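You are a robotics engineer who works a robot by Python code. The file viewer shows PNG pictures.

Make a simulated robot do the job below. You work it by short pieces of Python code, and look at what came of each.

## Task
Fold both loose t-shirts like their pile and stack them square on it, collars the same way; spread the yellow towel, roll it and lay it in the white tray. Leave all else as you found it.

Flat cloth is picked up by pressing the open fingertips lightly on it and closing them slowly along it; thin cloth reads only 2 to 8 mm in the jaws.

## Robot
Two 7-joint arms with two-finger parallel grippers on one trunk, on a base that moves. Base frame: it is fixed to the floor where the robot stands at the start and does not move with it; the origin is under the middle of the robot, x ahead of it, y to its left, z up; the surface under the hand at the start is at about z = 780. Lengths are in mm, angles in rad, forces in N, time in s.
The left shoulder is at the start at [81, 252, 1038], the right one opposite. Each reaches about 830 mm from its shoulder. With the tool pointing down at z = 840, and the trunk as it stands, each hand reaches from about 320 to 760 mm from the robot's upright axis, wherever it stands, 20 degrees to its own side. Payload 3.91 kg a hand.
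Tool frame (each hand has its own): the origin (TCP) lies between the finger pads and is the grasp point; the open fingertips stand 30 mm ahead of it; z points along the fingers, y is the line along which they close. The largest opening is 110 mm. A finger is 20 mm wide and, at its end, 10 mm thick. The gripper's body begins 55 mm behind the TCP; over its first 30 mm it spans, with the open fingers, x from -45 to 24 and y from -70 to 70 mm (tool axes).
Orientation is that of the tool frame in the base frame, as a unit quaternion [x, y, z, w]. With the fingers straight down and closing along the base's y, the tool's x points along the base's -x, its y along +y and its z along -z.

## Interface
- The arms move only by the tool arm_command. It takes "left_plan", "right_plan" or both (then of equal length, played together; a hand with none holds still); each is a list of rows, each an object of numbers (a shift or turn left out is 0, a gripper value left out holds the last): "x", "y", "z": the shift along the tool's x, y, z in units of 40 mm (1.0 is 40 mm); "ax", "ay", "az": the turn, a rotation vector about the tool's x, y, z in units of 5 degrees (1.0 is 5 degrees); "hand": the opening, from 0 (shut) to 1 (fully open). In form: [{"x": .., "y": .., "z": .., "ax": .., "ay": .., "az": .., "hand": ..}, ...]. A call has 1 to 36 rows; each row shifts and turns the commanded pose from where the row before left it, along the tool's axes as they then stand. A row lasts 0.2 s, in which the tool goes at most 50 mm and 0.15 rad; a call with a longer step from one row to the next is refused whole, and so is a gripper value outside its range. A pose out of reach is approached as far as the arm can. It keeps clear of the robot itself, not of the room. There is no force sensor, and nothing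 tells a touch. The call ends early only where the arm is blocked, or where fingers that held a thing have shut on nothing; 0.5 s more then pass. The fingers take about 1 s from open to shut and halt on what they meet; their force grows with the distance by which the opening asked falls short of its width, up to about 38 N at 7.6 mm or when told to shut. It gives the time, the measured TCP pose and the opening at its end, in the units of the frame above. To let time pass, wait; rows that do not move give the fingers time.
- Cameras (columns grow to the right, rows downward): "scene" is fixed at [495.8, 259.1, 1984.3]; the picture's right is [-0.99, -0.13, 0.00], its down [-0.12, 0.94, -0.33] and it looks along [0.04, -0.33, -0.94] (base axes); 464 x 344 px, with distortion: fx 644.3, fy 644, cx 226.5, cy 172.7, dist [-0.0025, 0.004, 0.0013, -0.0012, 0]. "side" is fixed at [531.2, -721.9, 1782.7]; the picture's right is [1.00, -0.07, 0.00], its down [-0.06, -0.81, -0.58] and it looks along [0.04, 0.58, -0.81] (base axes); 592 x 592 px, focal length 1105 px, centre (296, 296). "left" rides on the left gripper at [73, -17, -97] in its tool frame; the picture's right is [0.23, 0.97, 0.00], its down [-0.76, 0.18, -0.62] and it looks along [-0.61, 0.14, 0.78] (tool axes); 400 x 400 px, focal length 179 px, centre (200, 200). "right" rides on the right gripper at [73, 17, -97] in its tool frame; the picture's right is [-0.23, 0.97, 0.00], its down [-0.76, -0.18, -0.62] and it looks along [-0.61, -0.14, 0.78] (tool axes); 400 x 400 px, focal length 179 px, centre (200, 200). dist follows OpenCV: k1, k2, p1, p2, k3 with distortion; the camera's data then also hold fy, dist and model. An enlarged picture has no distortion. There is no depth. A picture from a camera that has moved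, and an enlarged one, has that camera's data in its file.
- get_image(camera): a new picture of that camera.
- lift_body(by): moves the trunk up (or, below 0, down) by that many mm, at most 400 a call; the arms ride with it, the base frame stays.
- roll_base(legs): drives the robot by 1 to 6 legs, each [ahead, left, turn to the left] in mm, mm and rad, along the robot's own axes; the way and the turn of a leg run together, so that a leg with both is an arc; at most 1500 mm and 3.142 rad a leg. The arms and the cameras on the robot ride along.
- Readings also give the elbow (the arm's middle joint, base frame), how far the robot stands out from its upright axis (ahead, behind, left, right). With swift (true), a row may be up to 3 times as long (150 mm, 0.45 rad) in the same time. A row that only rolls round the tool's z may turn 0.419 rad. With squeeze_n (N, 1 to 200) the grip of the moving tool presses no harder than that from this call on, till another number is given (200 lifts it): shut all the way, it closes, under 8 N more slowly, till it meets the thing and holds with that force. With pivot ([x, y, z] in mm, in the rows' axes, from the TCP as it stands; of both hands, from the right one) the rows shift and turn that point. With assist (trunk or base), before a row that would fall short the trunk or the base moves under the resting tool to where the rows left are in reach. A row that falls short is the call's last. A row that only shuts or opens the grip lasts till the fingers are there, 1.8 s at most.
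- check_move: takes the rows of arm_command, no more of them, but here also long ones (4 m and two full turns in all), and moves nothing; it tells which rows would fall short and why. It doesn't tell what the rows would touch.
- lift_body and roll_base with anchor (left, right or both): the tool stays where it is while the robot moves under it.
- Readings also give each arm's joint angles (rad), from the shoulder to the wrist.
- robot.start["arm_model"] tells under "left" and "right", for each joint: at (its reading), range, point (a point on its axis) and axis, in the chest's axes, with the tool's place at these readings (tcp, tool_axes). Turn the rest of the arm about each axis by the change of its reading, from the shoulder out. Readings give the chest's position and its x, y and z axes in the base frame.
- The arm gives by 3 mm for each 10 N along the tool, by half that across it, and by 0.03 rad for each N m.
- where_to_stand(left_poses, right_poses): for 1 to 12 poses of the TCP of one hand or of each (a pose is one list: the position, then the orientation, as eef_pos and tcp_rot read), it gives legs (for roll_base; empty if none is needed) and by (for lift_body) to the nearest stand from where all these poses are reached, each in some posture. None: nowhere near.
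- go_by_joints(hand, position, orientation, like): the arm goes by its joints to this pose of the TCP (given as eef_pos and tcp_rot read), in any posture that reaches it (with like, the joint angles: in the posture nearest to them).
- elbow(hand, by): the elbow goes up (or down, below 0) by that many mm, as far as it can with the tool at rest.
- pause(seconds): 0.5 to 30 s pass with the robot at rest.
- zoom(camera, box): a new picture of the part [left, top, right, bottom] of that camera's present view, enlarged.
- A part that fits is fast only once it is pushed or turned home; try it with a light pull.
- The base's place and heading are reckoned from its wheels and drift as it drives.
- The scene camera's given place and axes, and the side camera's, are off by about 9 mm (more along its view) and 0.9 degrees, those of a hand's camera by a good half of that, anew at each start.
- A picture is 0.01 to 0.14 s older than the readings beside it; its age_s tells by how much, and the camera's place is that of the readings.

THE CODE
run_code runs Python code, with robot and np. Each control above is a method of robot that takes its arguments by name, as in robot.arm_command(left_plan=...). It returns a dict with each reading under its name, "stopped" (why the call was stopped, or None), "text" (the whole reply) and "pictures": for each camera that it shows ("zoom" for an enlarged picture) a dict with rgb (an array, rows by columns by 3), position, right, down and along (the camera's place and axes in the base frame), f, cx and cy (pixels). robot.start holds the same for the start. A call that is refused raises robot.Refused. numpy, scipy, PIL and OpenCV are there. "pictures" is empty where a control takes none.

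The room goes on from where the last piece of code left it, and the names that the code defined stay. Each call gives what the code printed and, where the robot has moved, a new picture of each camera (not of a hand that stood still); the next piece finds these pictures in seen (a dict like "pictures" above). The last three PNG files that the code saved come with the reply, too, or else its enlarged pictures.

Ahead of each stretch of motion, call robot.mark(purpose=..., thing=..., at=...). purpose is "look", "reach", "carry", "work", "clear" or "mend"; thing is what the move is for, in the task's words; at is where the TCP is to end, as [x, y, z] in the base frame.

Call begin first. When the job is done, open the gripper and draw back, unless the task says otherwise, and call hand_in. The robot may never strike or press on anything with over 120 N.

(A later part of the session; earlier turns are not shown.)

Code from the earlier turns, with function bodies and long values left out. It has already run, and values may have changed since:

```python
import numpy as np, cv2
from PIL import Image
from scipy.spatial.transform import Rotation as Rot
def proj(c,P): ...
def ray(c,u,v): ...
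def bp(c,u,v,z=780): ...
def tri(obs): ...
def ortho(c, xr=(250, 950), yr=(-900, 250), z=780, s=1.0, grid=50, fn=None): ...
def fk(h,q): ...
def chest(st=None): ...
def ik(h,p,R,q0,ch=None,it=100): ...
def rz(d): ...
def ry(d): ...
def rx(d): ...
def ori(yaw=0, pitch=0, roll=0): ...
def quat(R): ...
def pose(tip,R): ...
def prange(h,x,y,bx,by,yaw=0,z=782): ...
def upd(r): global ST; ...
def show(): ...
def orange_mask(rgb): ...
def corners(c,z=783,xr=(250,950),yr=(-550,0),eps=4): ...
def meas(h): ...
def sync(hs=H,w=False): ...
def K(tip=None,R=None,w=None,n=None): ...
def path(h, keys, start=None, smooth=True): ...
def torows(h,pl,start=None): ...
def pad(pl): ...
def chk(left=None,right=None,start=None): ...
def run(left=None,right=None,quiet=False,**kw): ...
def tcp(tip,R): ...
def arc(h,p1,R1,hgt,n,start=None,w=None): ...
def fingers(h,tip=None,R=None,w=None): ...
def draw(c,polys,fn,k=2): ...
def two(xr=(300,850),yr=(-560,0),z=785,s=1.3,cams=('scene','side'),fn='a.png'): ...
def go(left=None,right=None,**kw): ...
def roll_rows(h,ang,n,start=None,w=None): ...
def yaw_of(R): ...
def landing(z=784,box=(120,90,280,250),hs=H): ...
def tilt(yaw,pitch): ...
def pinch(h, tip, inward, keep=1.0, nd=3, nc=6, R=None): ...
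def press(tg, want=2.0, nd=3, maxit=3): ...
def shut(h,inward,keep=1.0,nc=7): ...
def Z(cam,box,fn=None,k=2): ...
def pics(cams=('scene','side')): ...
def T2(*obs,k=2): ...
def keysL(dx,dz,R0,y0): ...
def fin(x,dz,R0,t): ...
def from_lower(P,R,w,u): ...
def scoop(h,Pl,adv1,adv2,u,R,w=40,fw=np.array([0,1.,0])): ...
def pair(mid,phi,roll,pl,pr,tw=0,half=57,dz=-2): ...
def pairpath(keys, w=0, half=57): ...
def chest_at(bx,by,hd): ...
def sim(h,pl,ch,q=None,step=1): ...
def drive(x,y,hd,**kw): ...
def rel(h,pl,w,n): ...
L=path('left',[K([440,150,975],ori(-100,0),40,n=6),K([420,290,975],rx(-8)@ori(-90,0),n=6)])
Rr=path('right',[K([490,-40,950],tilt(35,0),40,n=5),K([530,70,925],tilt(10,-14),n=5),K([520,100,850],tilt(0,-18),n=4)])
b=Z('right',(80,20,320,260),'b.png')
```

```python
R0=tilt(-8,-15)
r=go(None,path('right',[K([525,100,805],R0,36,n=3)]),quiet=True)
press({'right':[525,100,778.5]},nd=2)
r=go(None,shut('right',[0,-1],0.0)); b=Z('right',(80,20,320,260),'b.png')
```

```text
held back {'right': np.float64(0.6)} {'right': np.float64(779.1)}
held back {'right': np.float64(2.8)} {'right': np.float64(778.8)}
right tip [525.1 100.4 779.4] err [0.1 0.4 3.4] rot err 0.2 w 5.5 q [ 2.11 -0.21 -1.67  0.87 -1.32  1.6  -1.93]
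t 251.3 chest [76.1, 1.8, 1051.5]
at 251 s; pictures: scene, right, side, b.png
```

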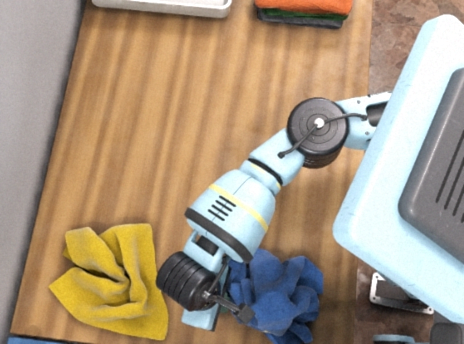

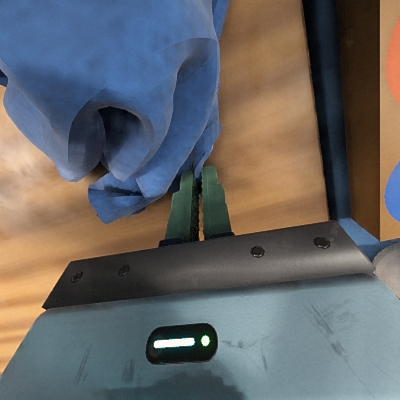

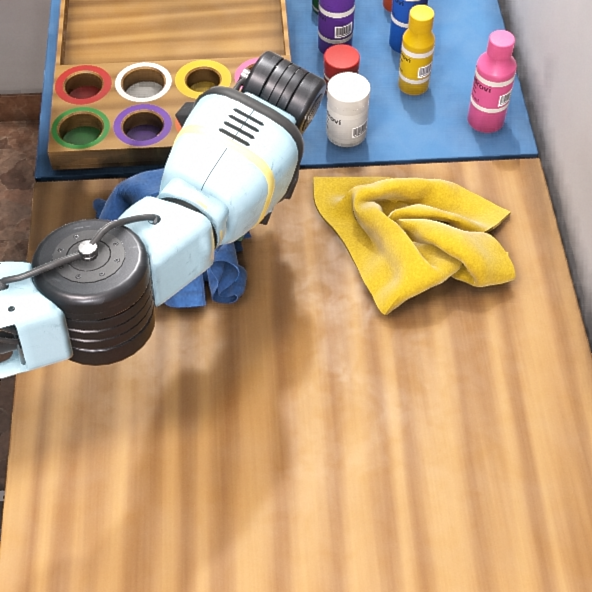

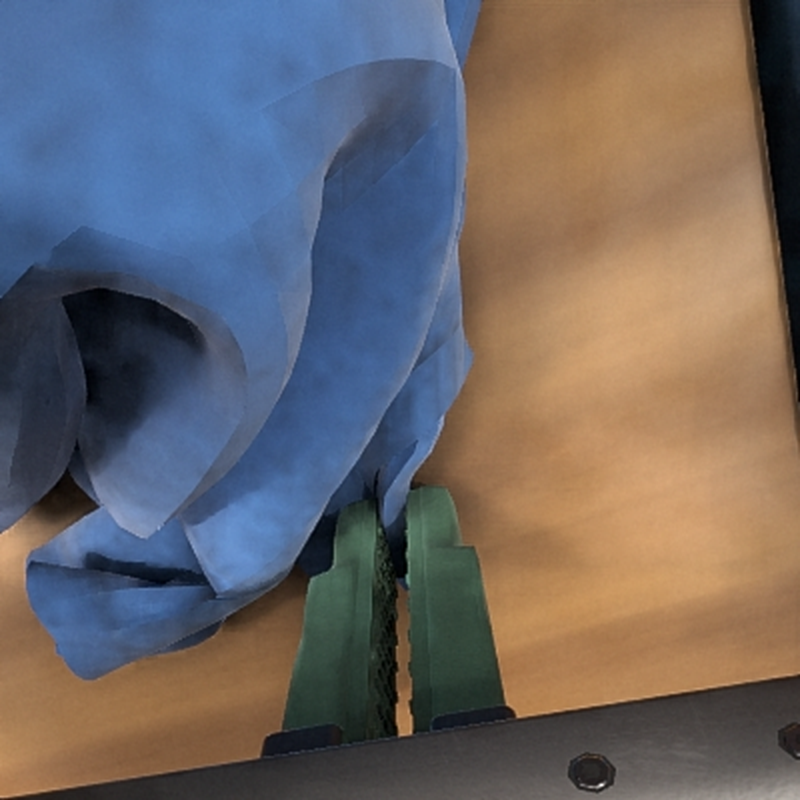

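```python
Rr=path('right',[K([535,80,860],tilt(-12,-8),n=4),K([555,0,1000],rx(12)@tilt(-40,8),n=6),K([575,-100,1140],rx(25)@tilt(-70,20),n=6),K([580,-170,1275],rx(35)@tilt(-90,25),n=6)])
robot.mark(purpose='work',thing='blue t-shirt',at=tcp(*Rr[-1][:2]))
r=go(None,Rr); a=Z('side',(100,200,492,592),'a.png'); b=Z('scene',(100,20,360,260),'b.png'); c=Z('left',(120,120,320,320),'c.png')
```

```text
right tip [ 579.5 -168.8 1275.6] err [-0.5  1.2  0.6] rot err 0.3 w 3.3 q [ 2.77  0.6  -1.23  1.19 -1.19  1.63 -0.6 ]
t 256.2 chest [76.8, 2.1, 1051.0]
at 259 s; pictures: scene, right, side, a.png, b.png, c.png
```

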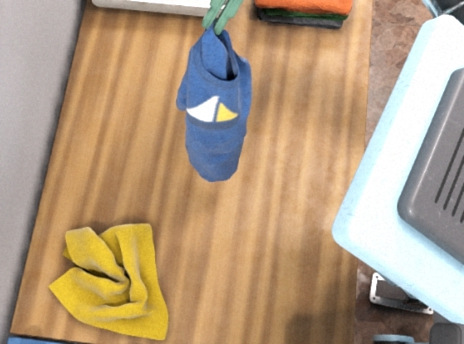

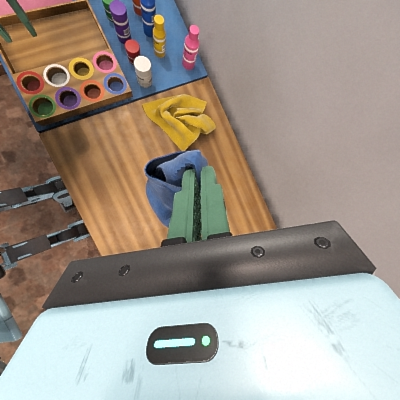

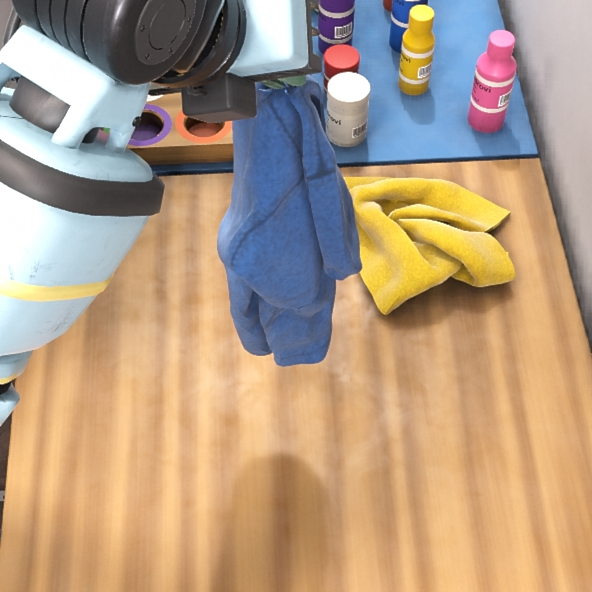

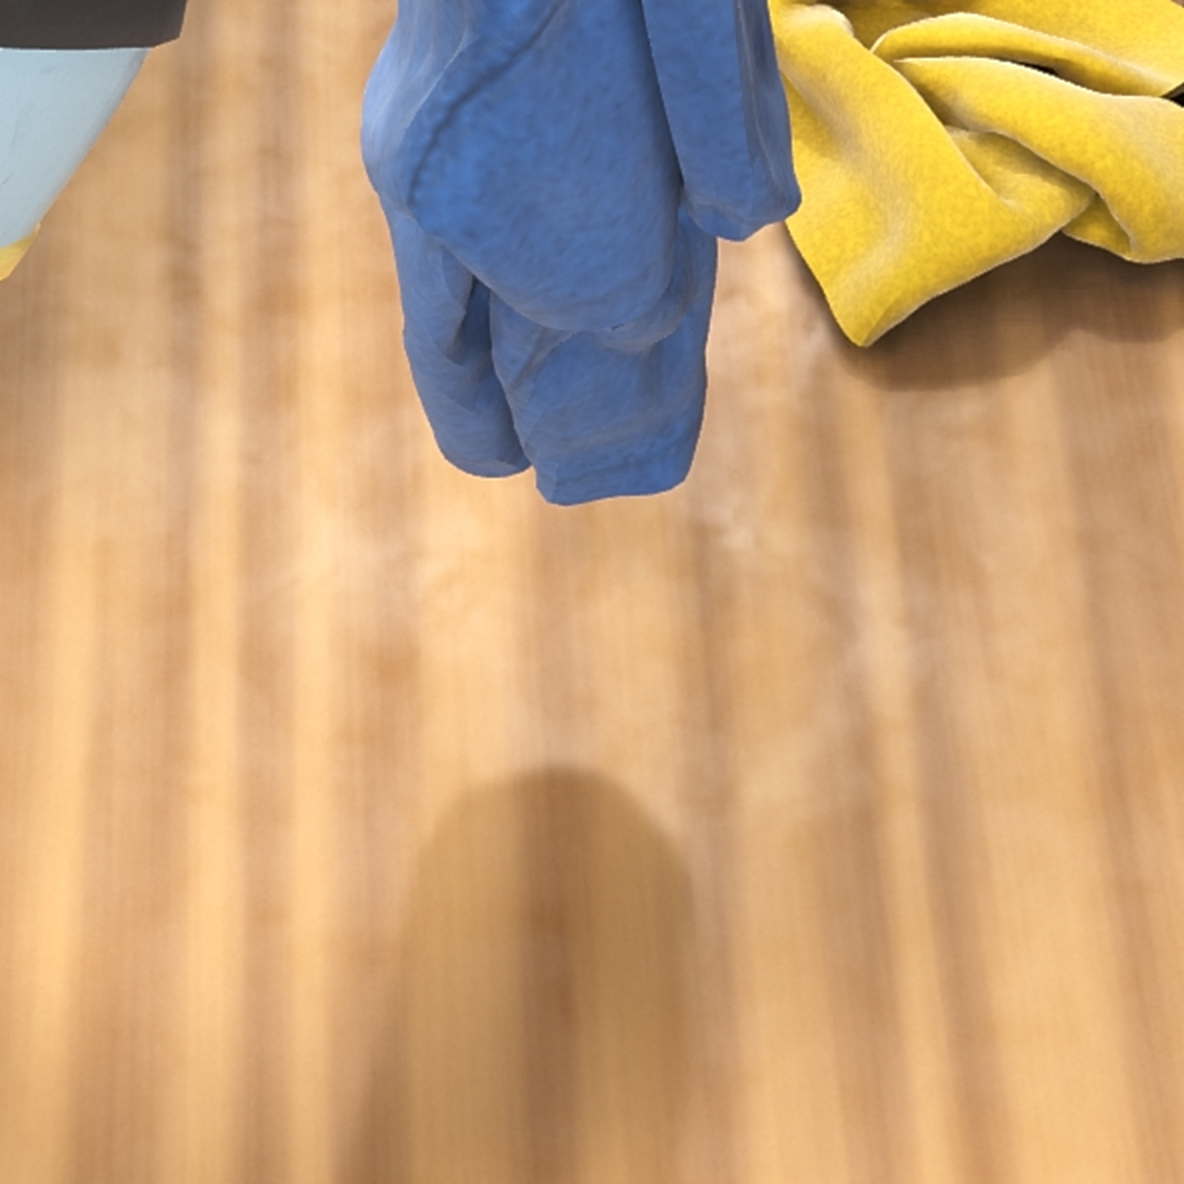

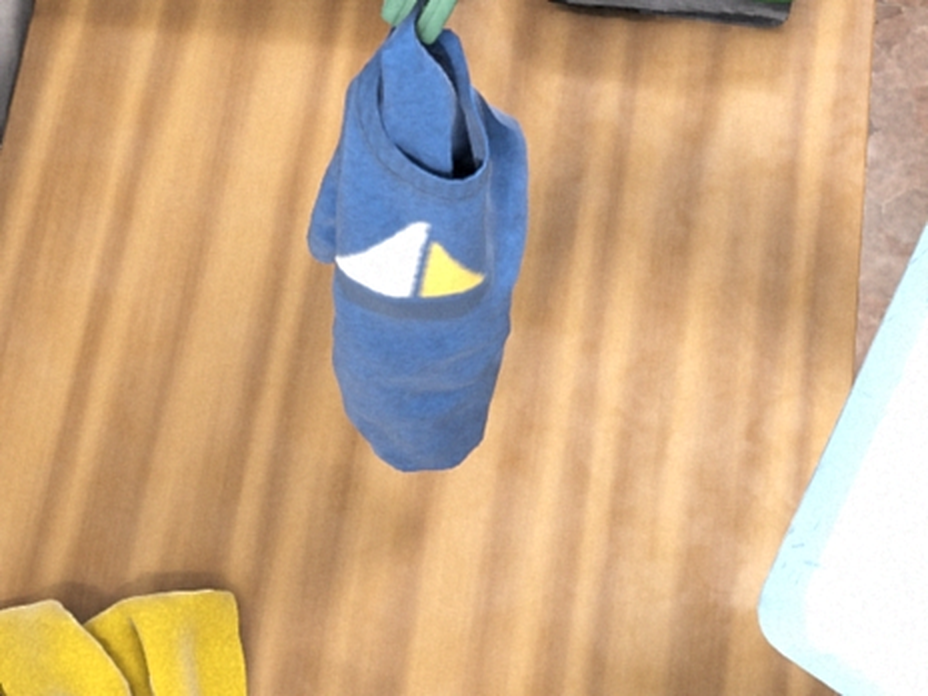

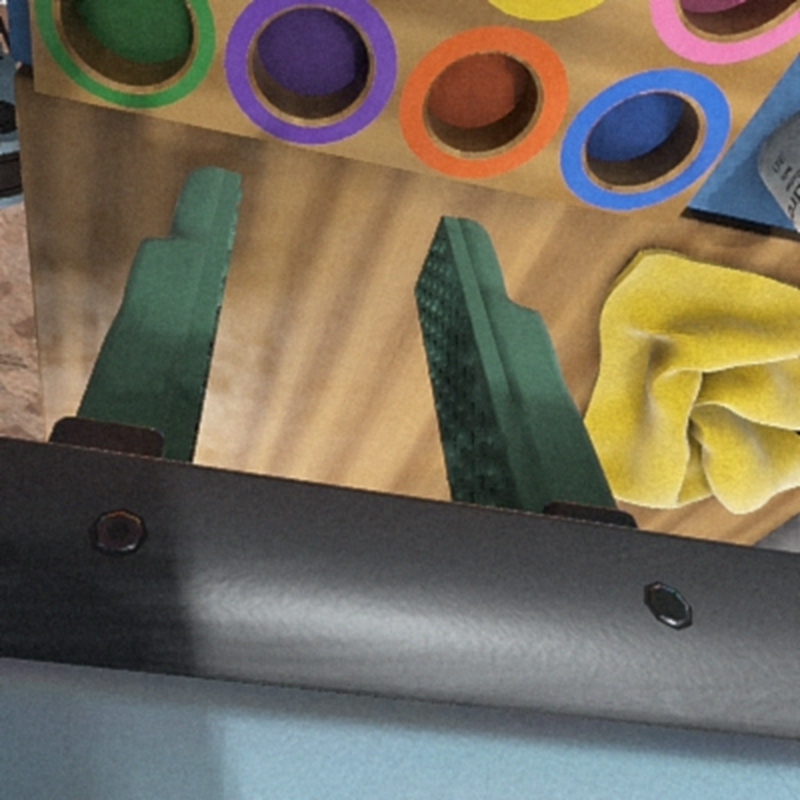

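```python
show()
```

```text
left tip [420.1 290.1 974.9] z [ 0.   -0.14 -0.99] y [ 1. -0.  0.] w 40.3 q [ 2.66  1.19 -1.64  2.12  2.02 -1.69 -0.58]
right tip [ 579.5 -168.8 1275.6] z [ 0.42  0.52 -0.74] y [ 0.91 -0.24  0.34] w 3.3 q [ 2.77  0.6  -1.23  1.19 -1.19  1.63 -0.6 ]
t 256.2 base [14.7, 7.2, -0.008] chest [76.8, 2.1, 1051.0] stopped None
at 259 s; pictures: none, as the robot has not moved
```

```python
P=pics(('scene','side','left','right'))
ims=[Image.fromarray(P[c]['rgb']).resize((int(P[c]['rgb'].shape[1]*k),int(P[c]['rgb'].shape[0]*k)),Image.LANCZOS) for c,k in (('scene',2),('side',1.5),('left',2))]
for im,fn in zip(ims,('a.png','b.png','c.png')): im.save(fn)
```

```text
at 259 s; pictures: a.png, b.png, c.png
```

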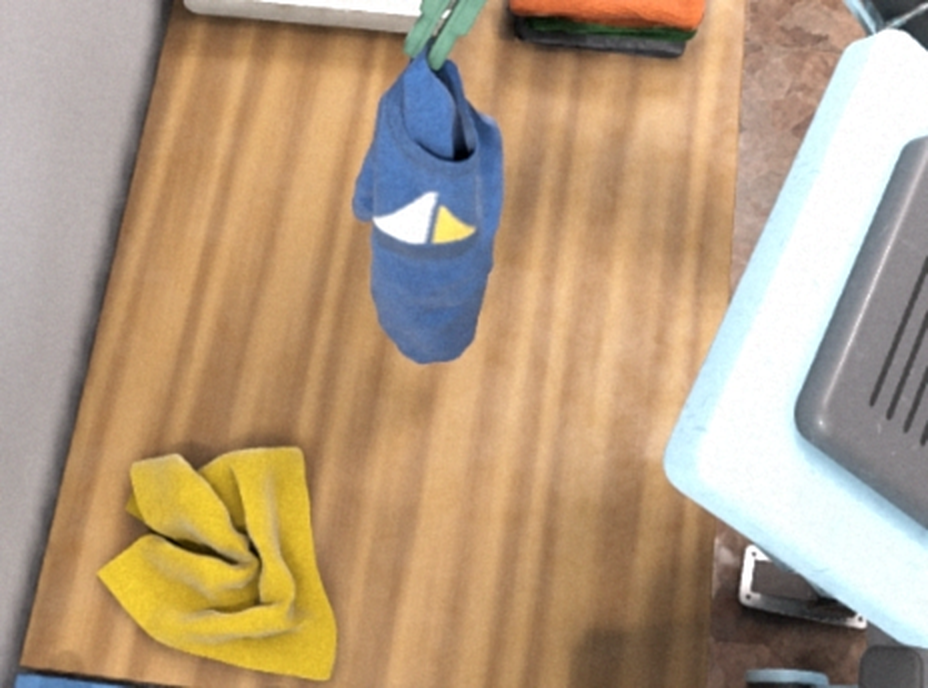

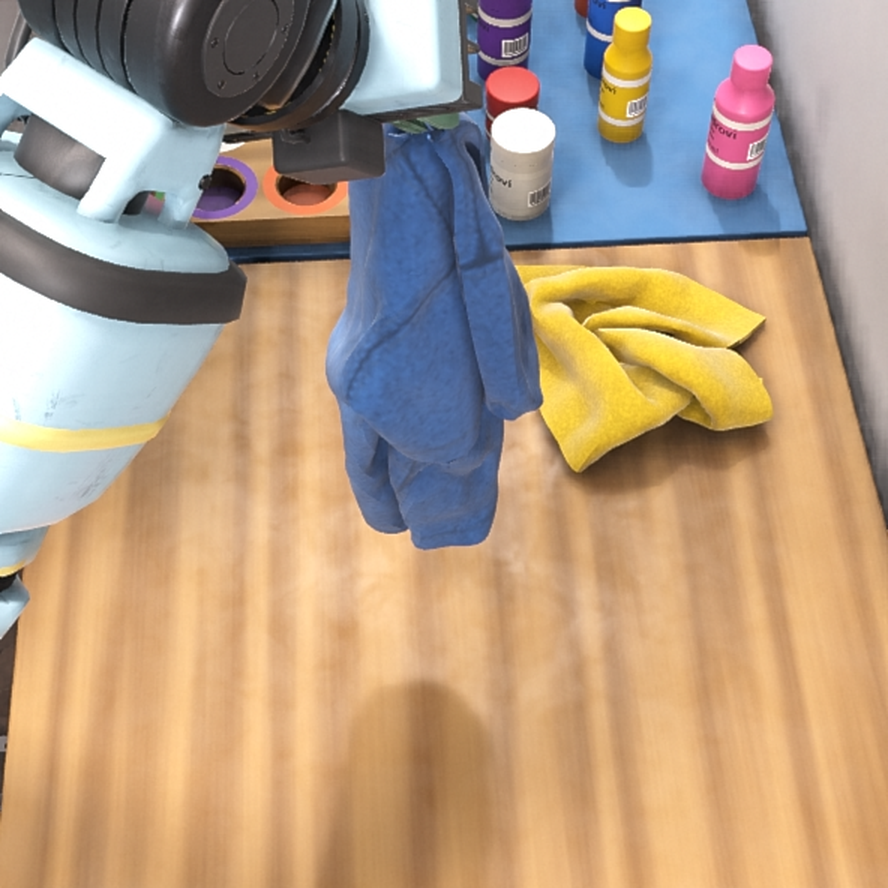

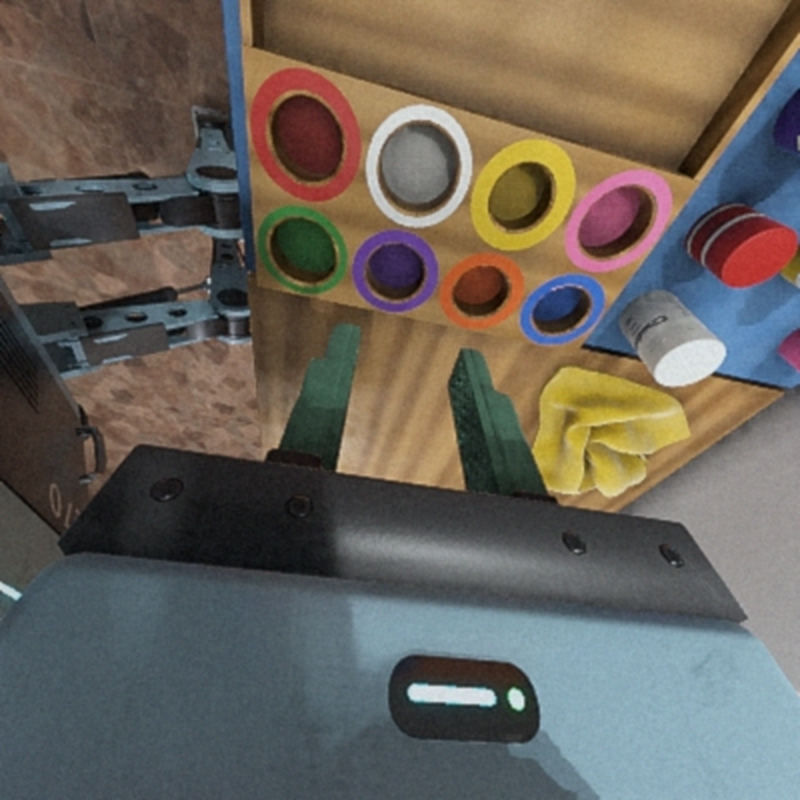

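```python
c1=Z('scene',(140,10,300,190),'a.png'); c2=Z('side',(170,50,410,390),'b.png'); 
Image.fromarray(P['right']['rgb']).resize((800,800),Image.LANCZOS).save('c.png')
```

```text
at 259 s; pictures: a.png, b.png, c.png
```

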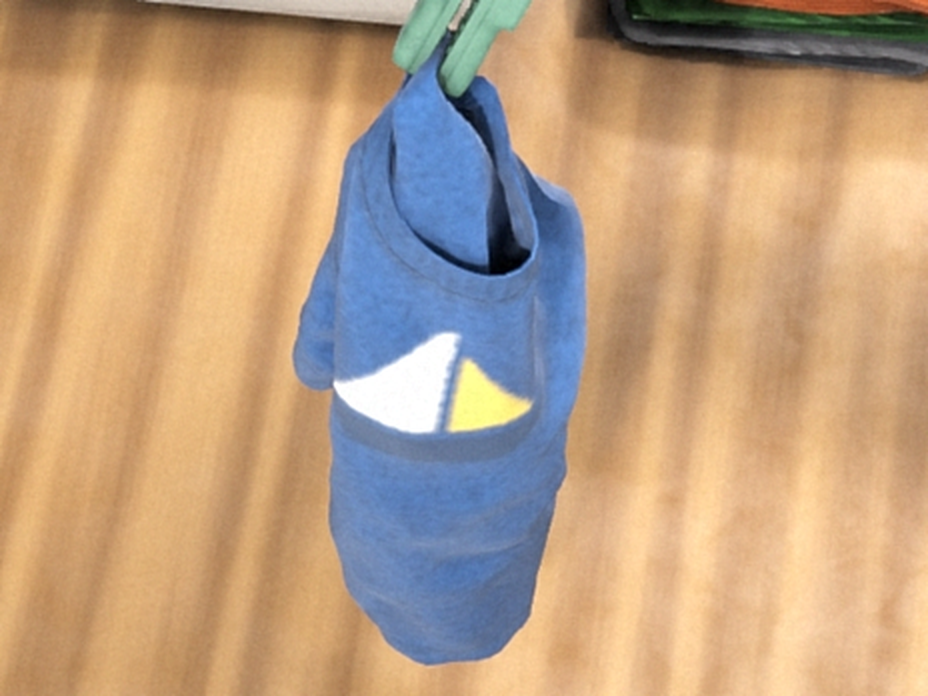

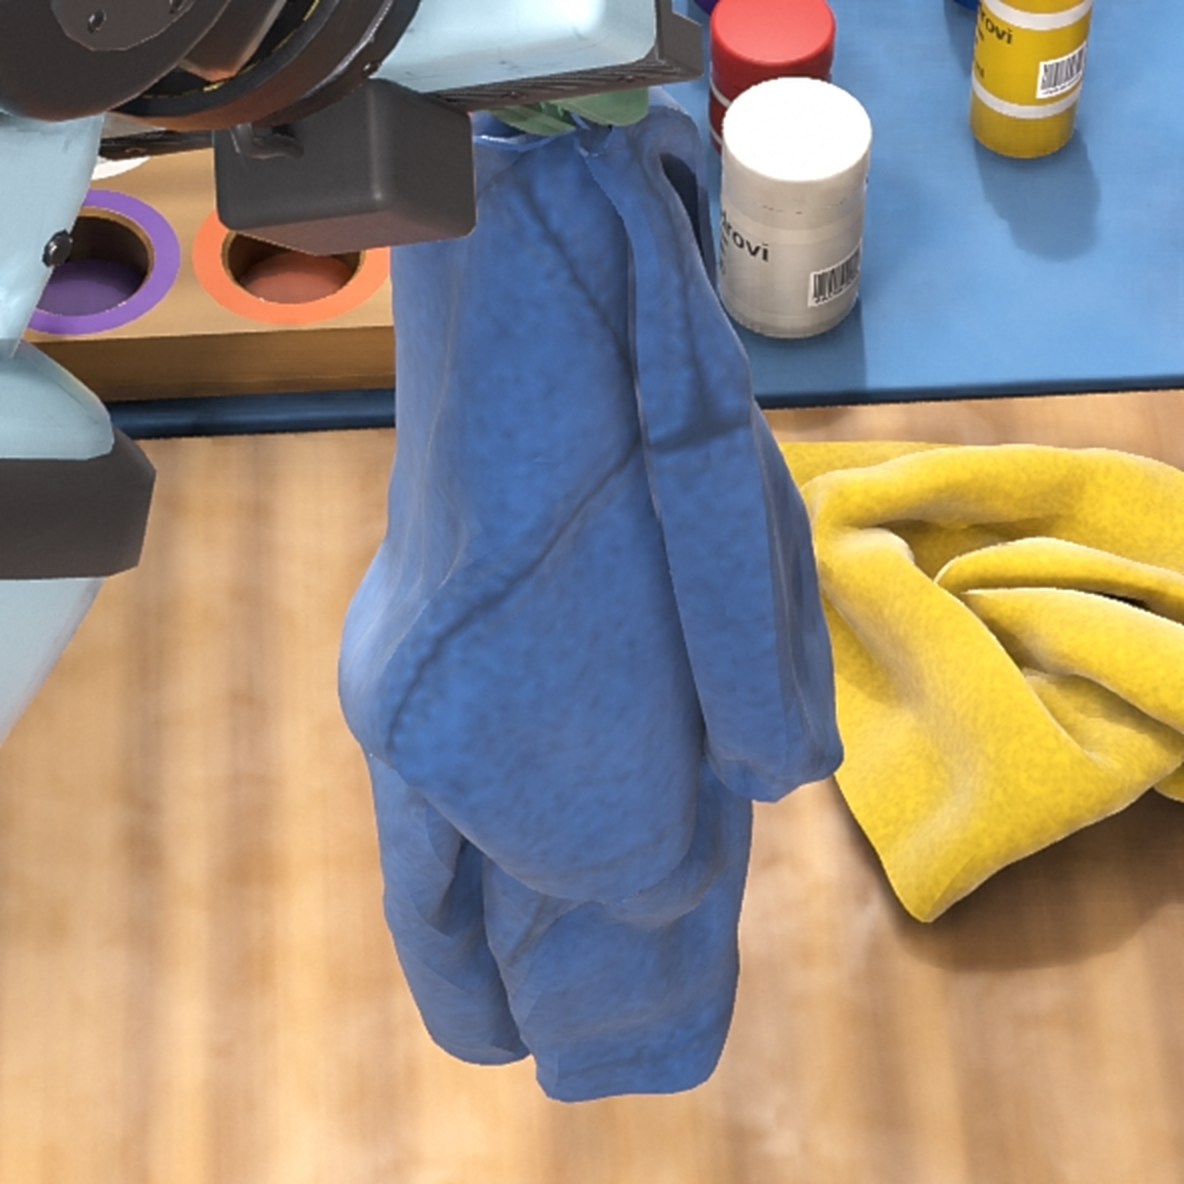

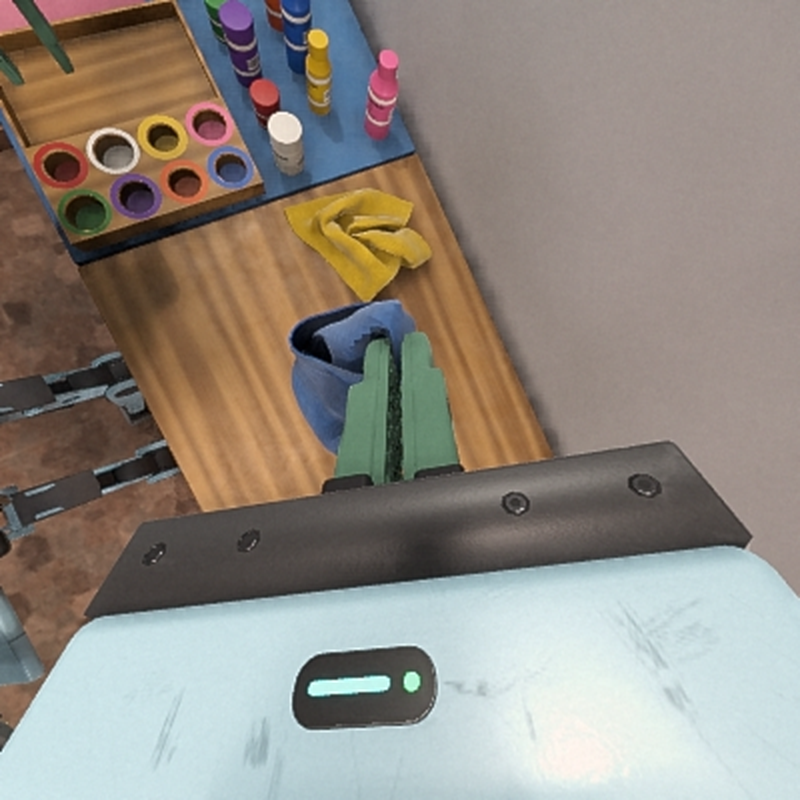

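```python
p,R=meas('right')
z=R[:,2]; ax=np.cross(z,[0,0,-1]); R0=Rot.from_rotvec(ax/np.linalg.norm(ax)*np.arccos(-z[2])).as_matrix()@R
print('yaw upright',np.degrees(np.arctan2(R0[1,1],R0[0,1]))-90)
Ra=tilt(-10,40)
pl=path('right',[K((715,-230,1215),Ra,0,n=14)])
print(chk(None,pl))
pl2=path('right',[K((690,-230,1165),tilt(-10,38),n=3),K((560,-230,1005),tilt(-10,32),n=7),K((440,-230,875),tilt(-10,25),n=6),K((385,-230,812),tilt(-10,20),n=4)],start=pl[-1])
print(chk(None,pl+pl2))
```

```text
yaw upright -97.9053029542807
check: every row is in reach
{'stopped': None, 'text': 'every row is in reach', 'every row is in reach': '', 'pictures': {}}
check: right hand would fall short: row 31, 32, 33, 34 (row 31: joint 4 at its end (1 is at the shoulder); short by 17.0 mm and 0.017 rad; the last pose is in reach with the trunk moved by 100.0 mm; with assist the robot looks for a place from which the rows are in reach)
{'stopped': None, 'text': 'right hand would fall short: row 31, 32, 33, 34 (row 31: joint 4 at its end (1 is at the shoulder); short by 17.0 mm and 0.017 rad; the last pose is in reach with the trunk moved by 100.0 mm; with assist the robot looks for a place from which the rows are in reach)', 'right hand would fall short': 'row 31, 32, 33, 34 (row 31: joint 4 at its end (1 is at the shoulder); short by 17.0 mm and 0.017 rad; the last pose is in reach with the trunk moved by 100.0 mm; with assist the robot looks for a place from which the rows are in reach)', 'pictures': {}}
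at 259 s; pictures: scene, side
```

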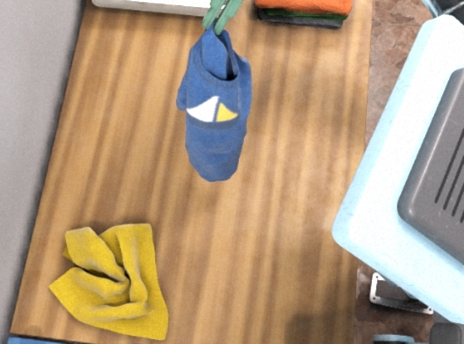

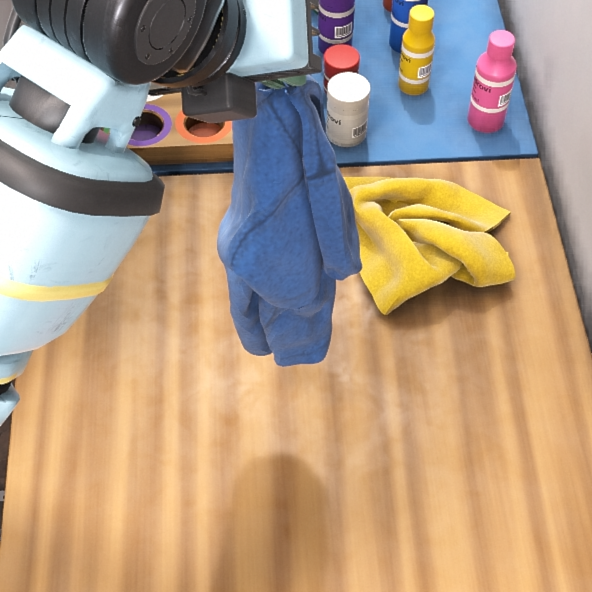

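```python
Ra=tilt(-17,40)
robot.mark(purpose='work',thing='blue t-shirt',at=[720,-230,1240])
pl=path('right',[K((730,-230,1215),Ra,0,n=14)])
go(None,pl)
c1=Z('scene',(60,0,300,180),'a.png'); c2=Z('side',(250,100,590,520),'b.png')
```

```text
right tip [ 730.1 -228.9 1215.4] err [0.1 1.1 0.4] rot err 0.3 w 3.3 q [ 2.72  0.38 -1.48  0.87 -1.69  1.52 -2.36]
t 261.9 chest [76.8, 1.8, 1051.0]
at 264 s; pictures: scene, right, side, a.png, b.png
```

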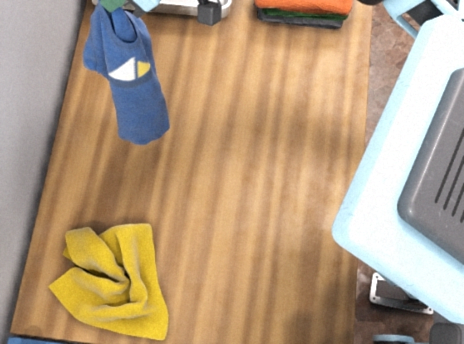

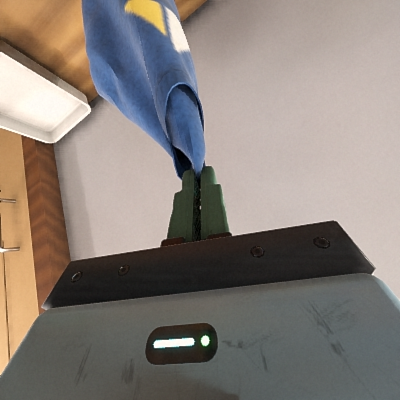

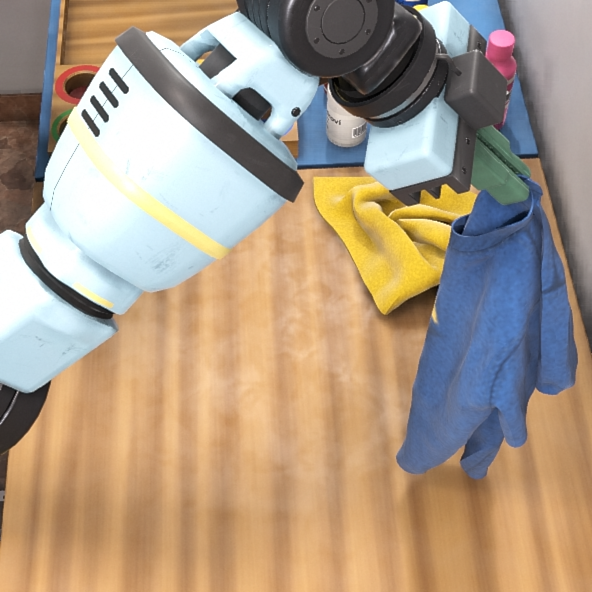

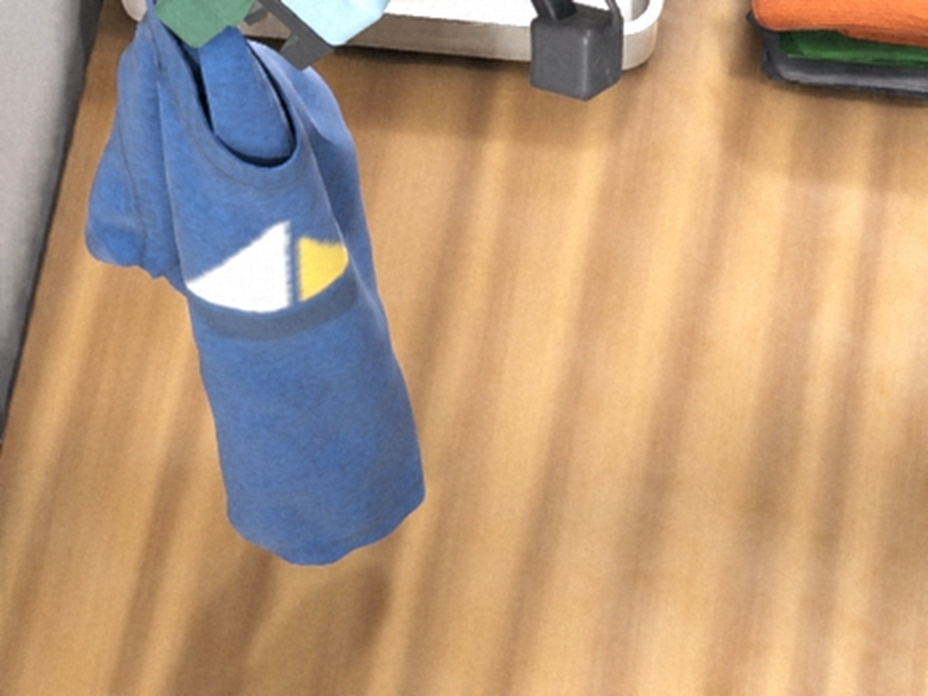

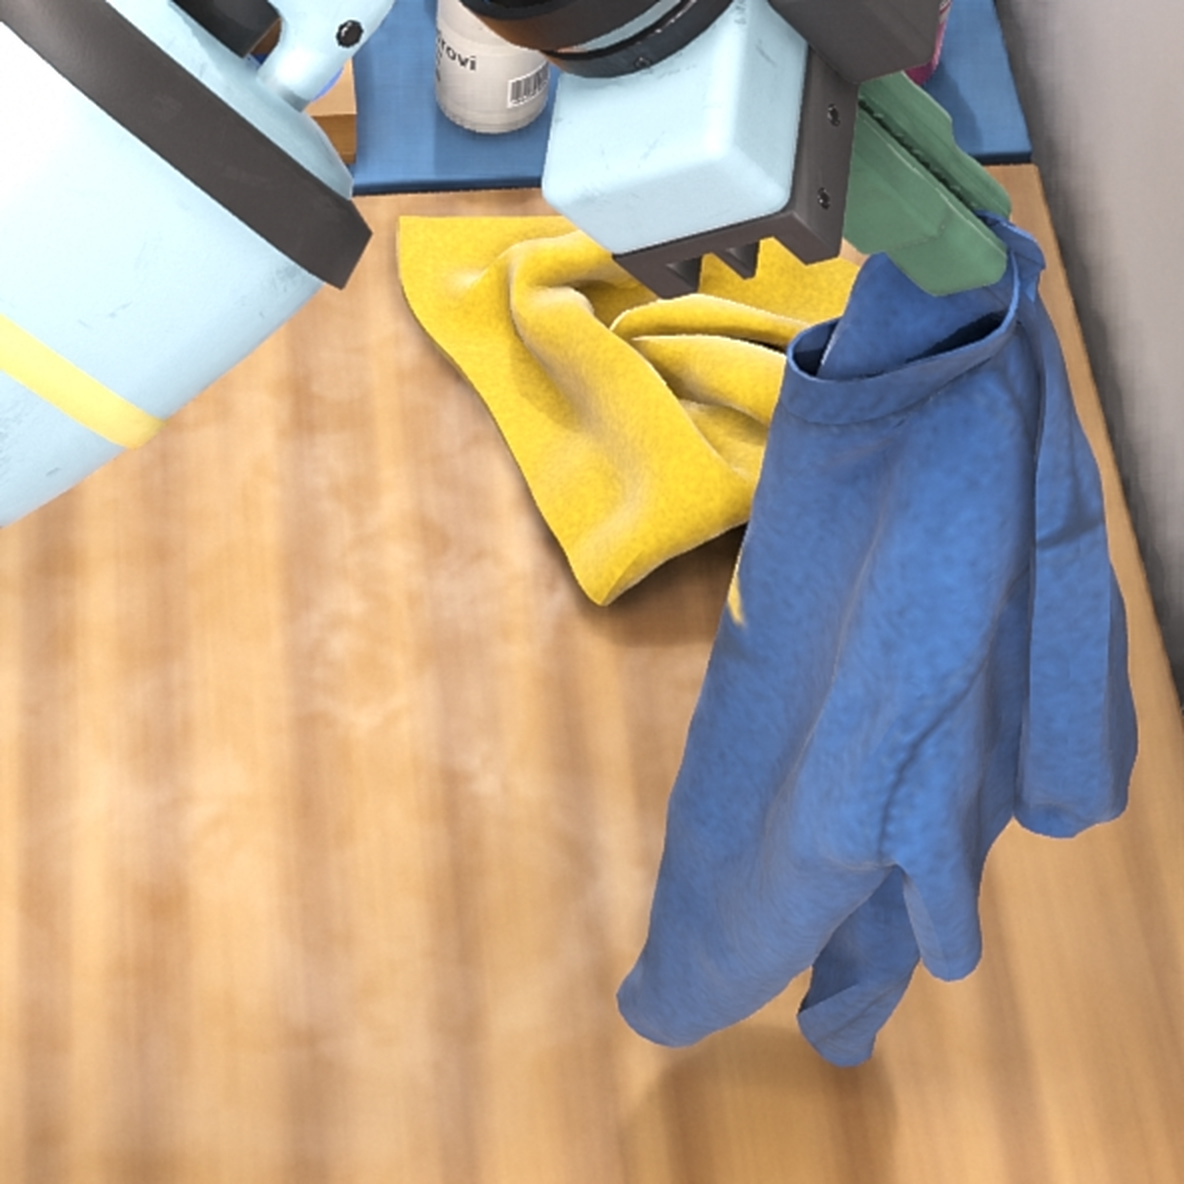

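```python
robot.mark(purpose='work',thing='blue t-shirt',at=[405,-205,840])
pl=path('right',[K((725,-235,1200),tilt(22,34),n=6),K((690,-232,1150),tilt(22,32),n=3),K((570,-220,1000),tilt(20,24),n=7),K((455,-208,872),tilt(15,12),n=6),K((405,-205,812),tilt(12,4),n=4)])
go(None,pl)
two((300,880),(-480,40),790,1.2)
c2=Z('side',(60,180,560,520),'b.png')
```

```text
Traceback (most recent call last):
  File "code85", line 3, in <module>
    go(None,pl)
    ~~^^^^^^^^^
  File "code21", line 15, in go
    if 'every row is in reach' not in t: raise RuntimeError('not run: '+t)
                                         ^^^^^^^^^^^^^^^^^^^^^^^^^^^^^^^^^
RuntimeError: not run: right hand would fall short: row 6 (row 6: joint 7 at its end (1 is at the shoulder); short by 3.0 mm and 0.087 rad; another posture of the arm reaches the last pose; with assist the robot looks for a place from which the rows are in reach)
at 264 s; pictures: scene, side
```

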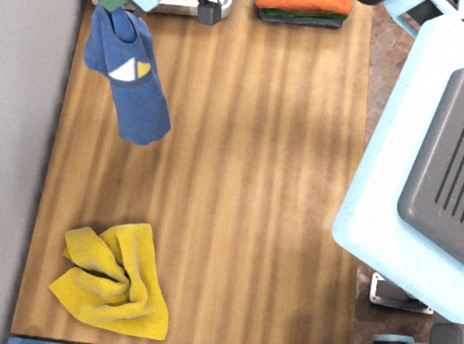

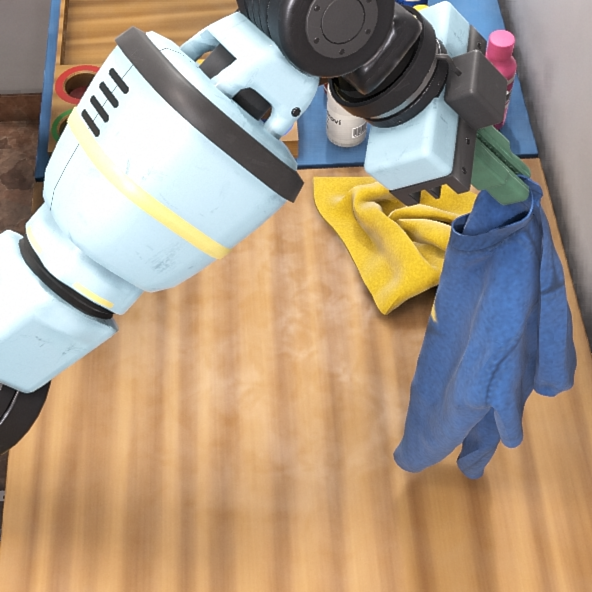

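```python
robot.mark(purpose='work',thing='blue t-shirt',at=[405,-165,840])
pl=path('right',[K((725,-255,1198),tilt(10,30),n=6),K((690,-248,1150),tilt(14,28),n=3),K((570,-212,1000),tilt(15,22),n=7),K((455,-178,872),tilt(12,12),n=6),K((408,-165,812),tilt(10,4),n=4)])
go(None,pl)
two((300,880),(-480,40),790,1.2)
c2=Z('side',(60,180,560,520),'b.png')
```

```text
right tip [ 407.8 -164.3  812.3] err [-0.2  0.7  0.3] rot err 0.3 w 3.3 q [ 2.28  0.78 -1.73  2.31 -1.63  1.46 -1.8 ]
t 269.8 chest [76.6, 1.9, 1050.8]
at 270 s; pictures: scene, right, side, a.png, b.png
```

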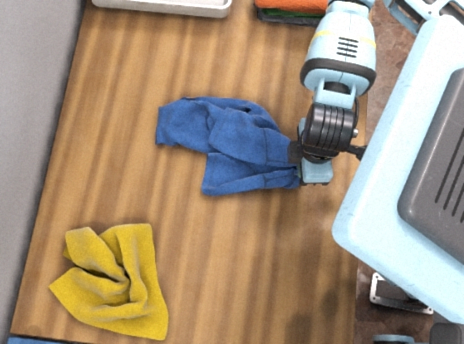

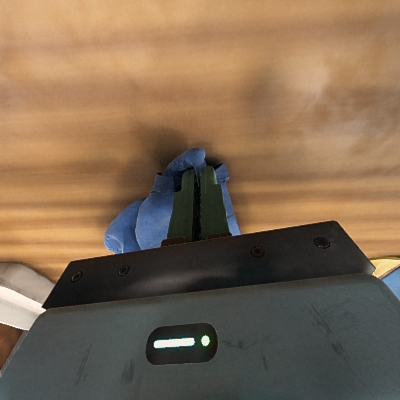

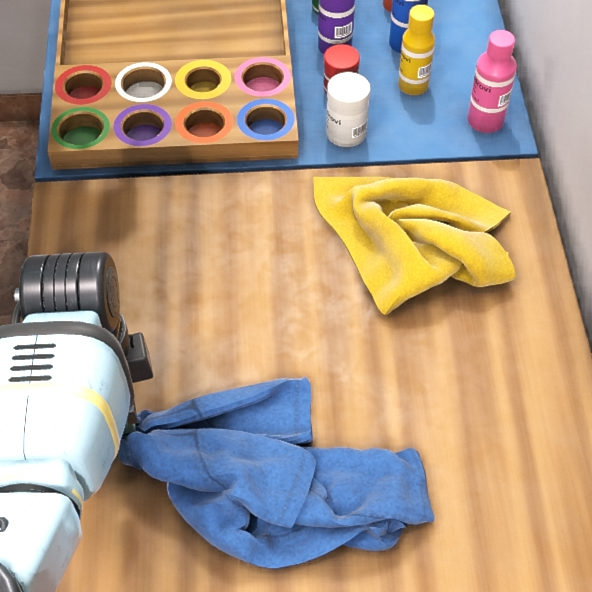

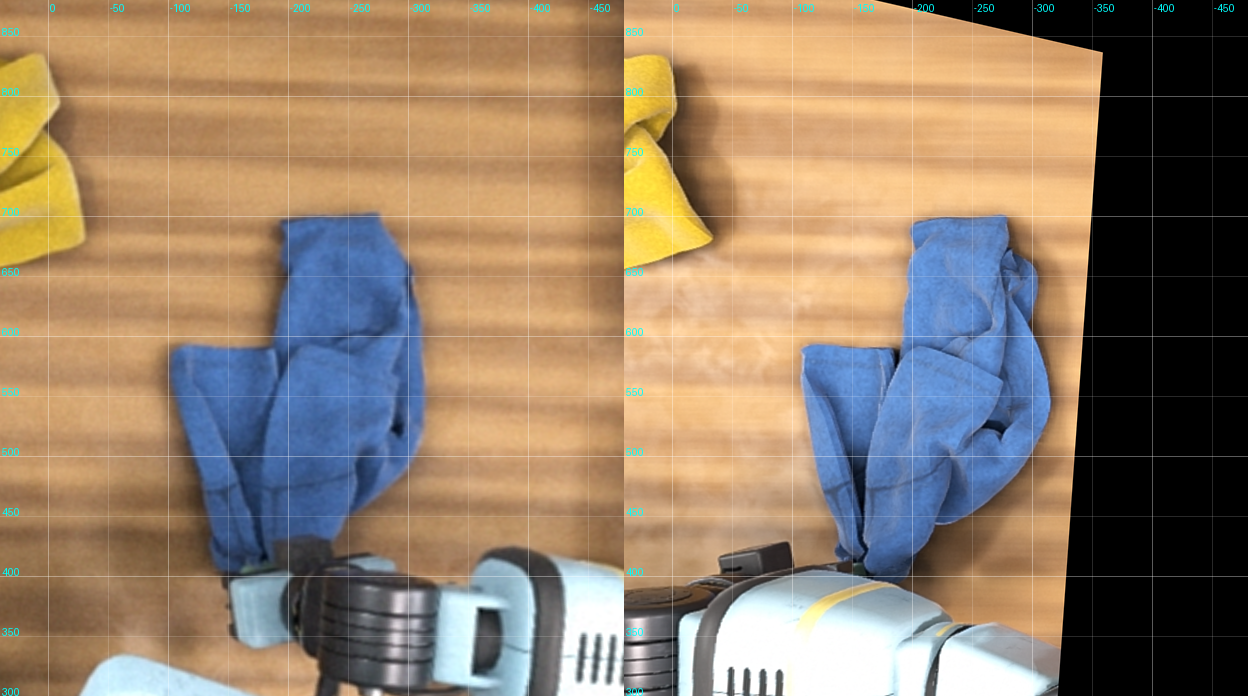

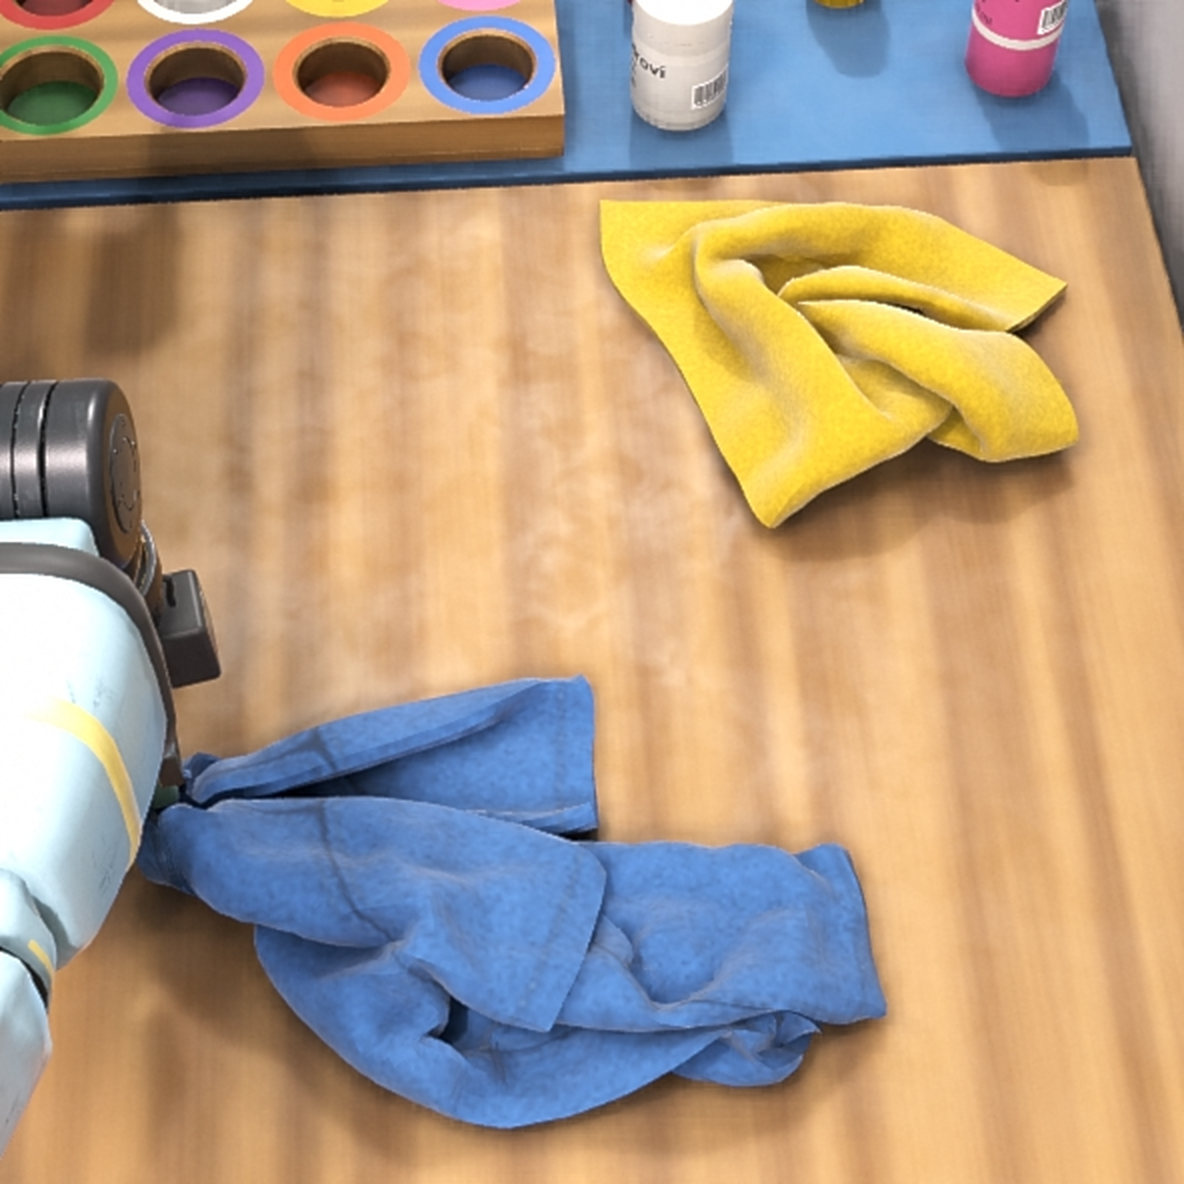

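```python
c1=Z('scene',(190,90,310,210),'a.png'); c2=Z('side',(110,350,330,570),'b.png')
```

```text
at 270 s; pictures: a.png, b.png
```

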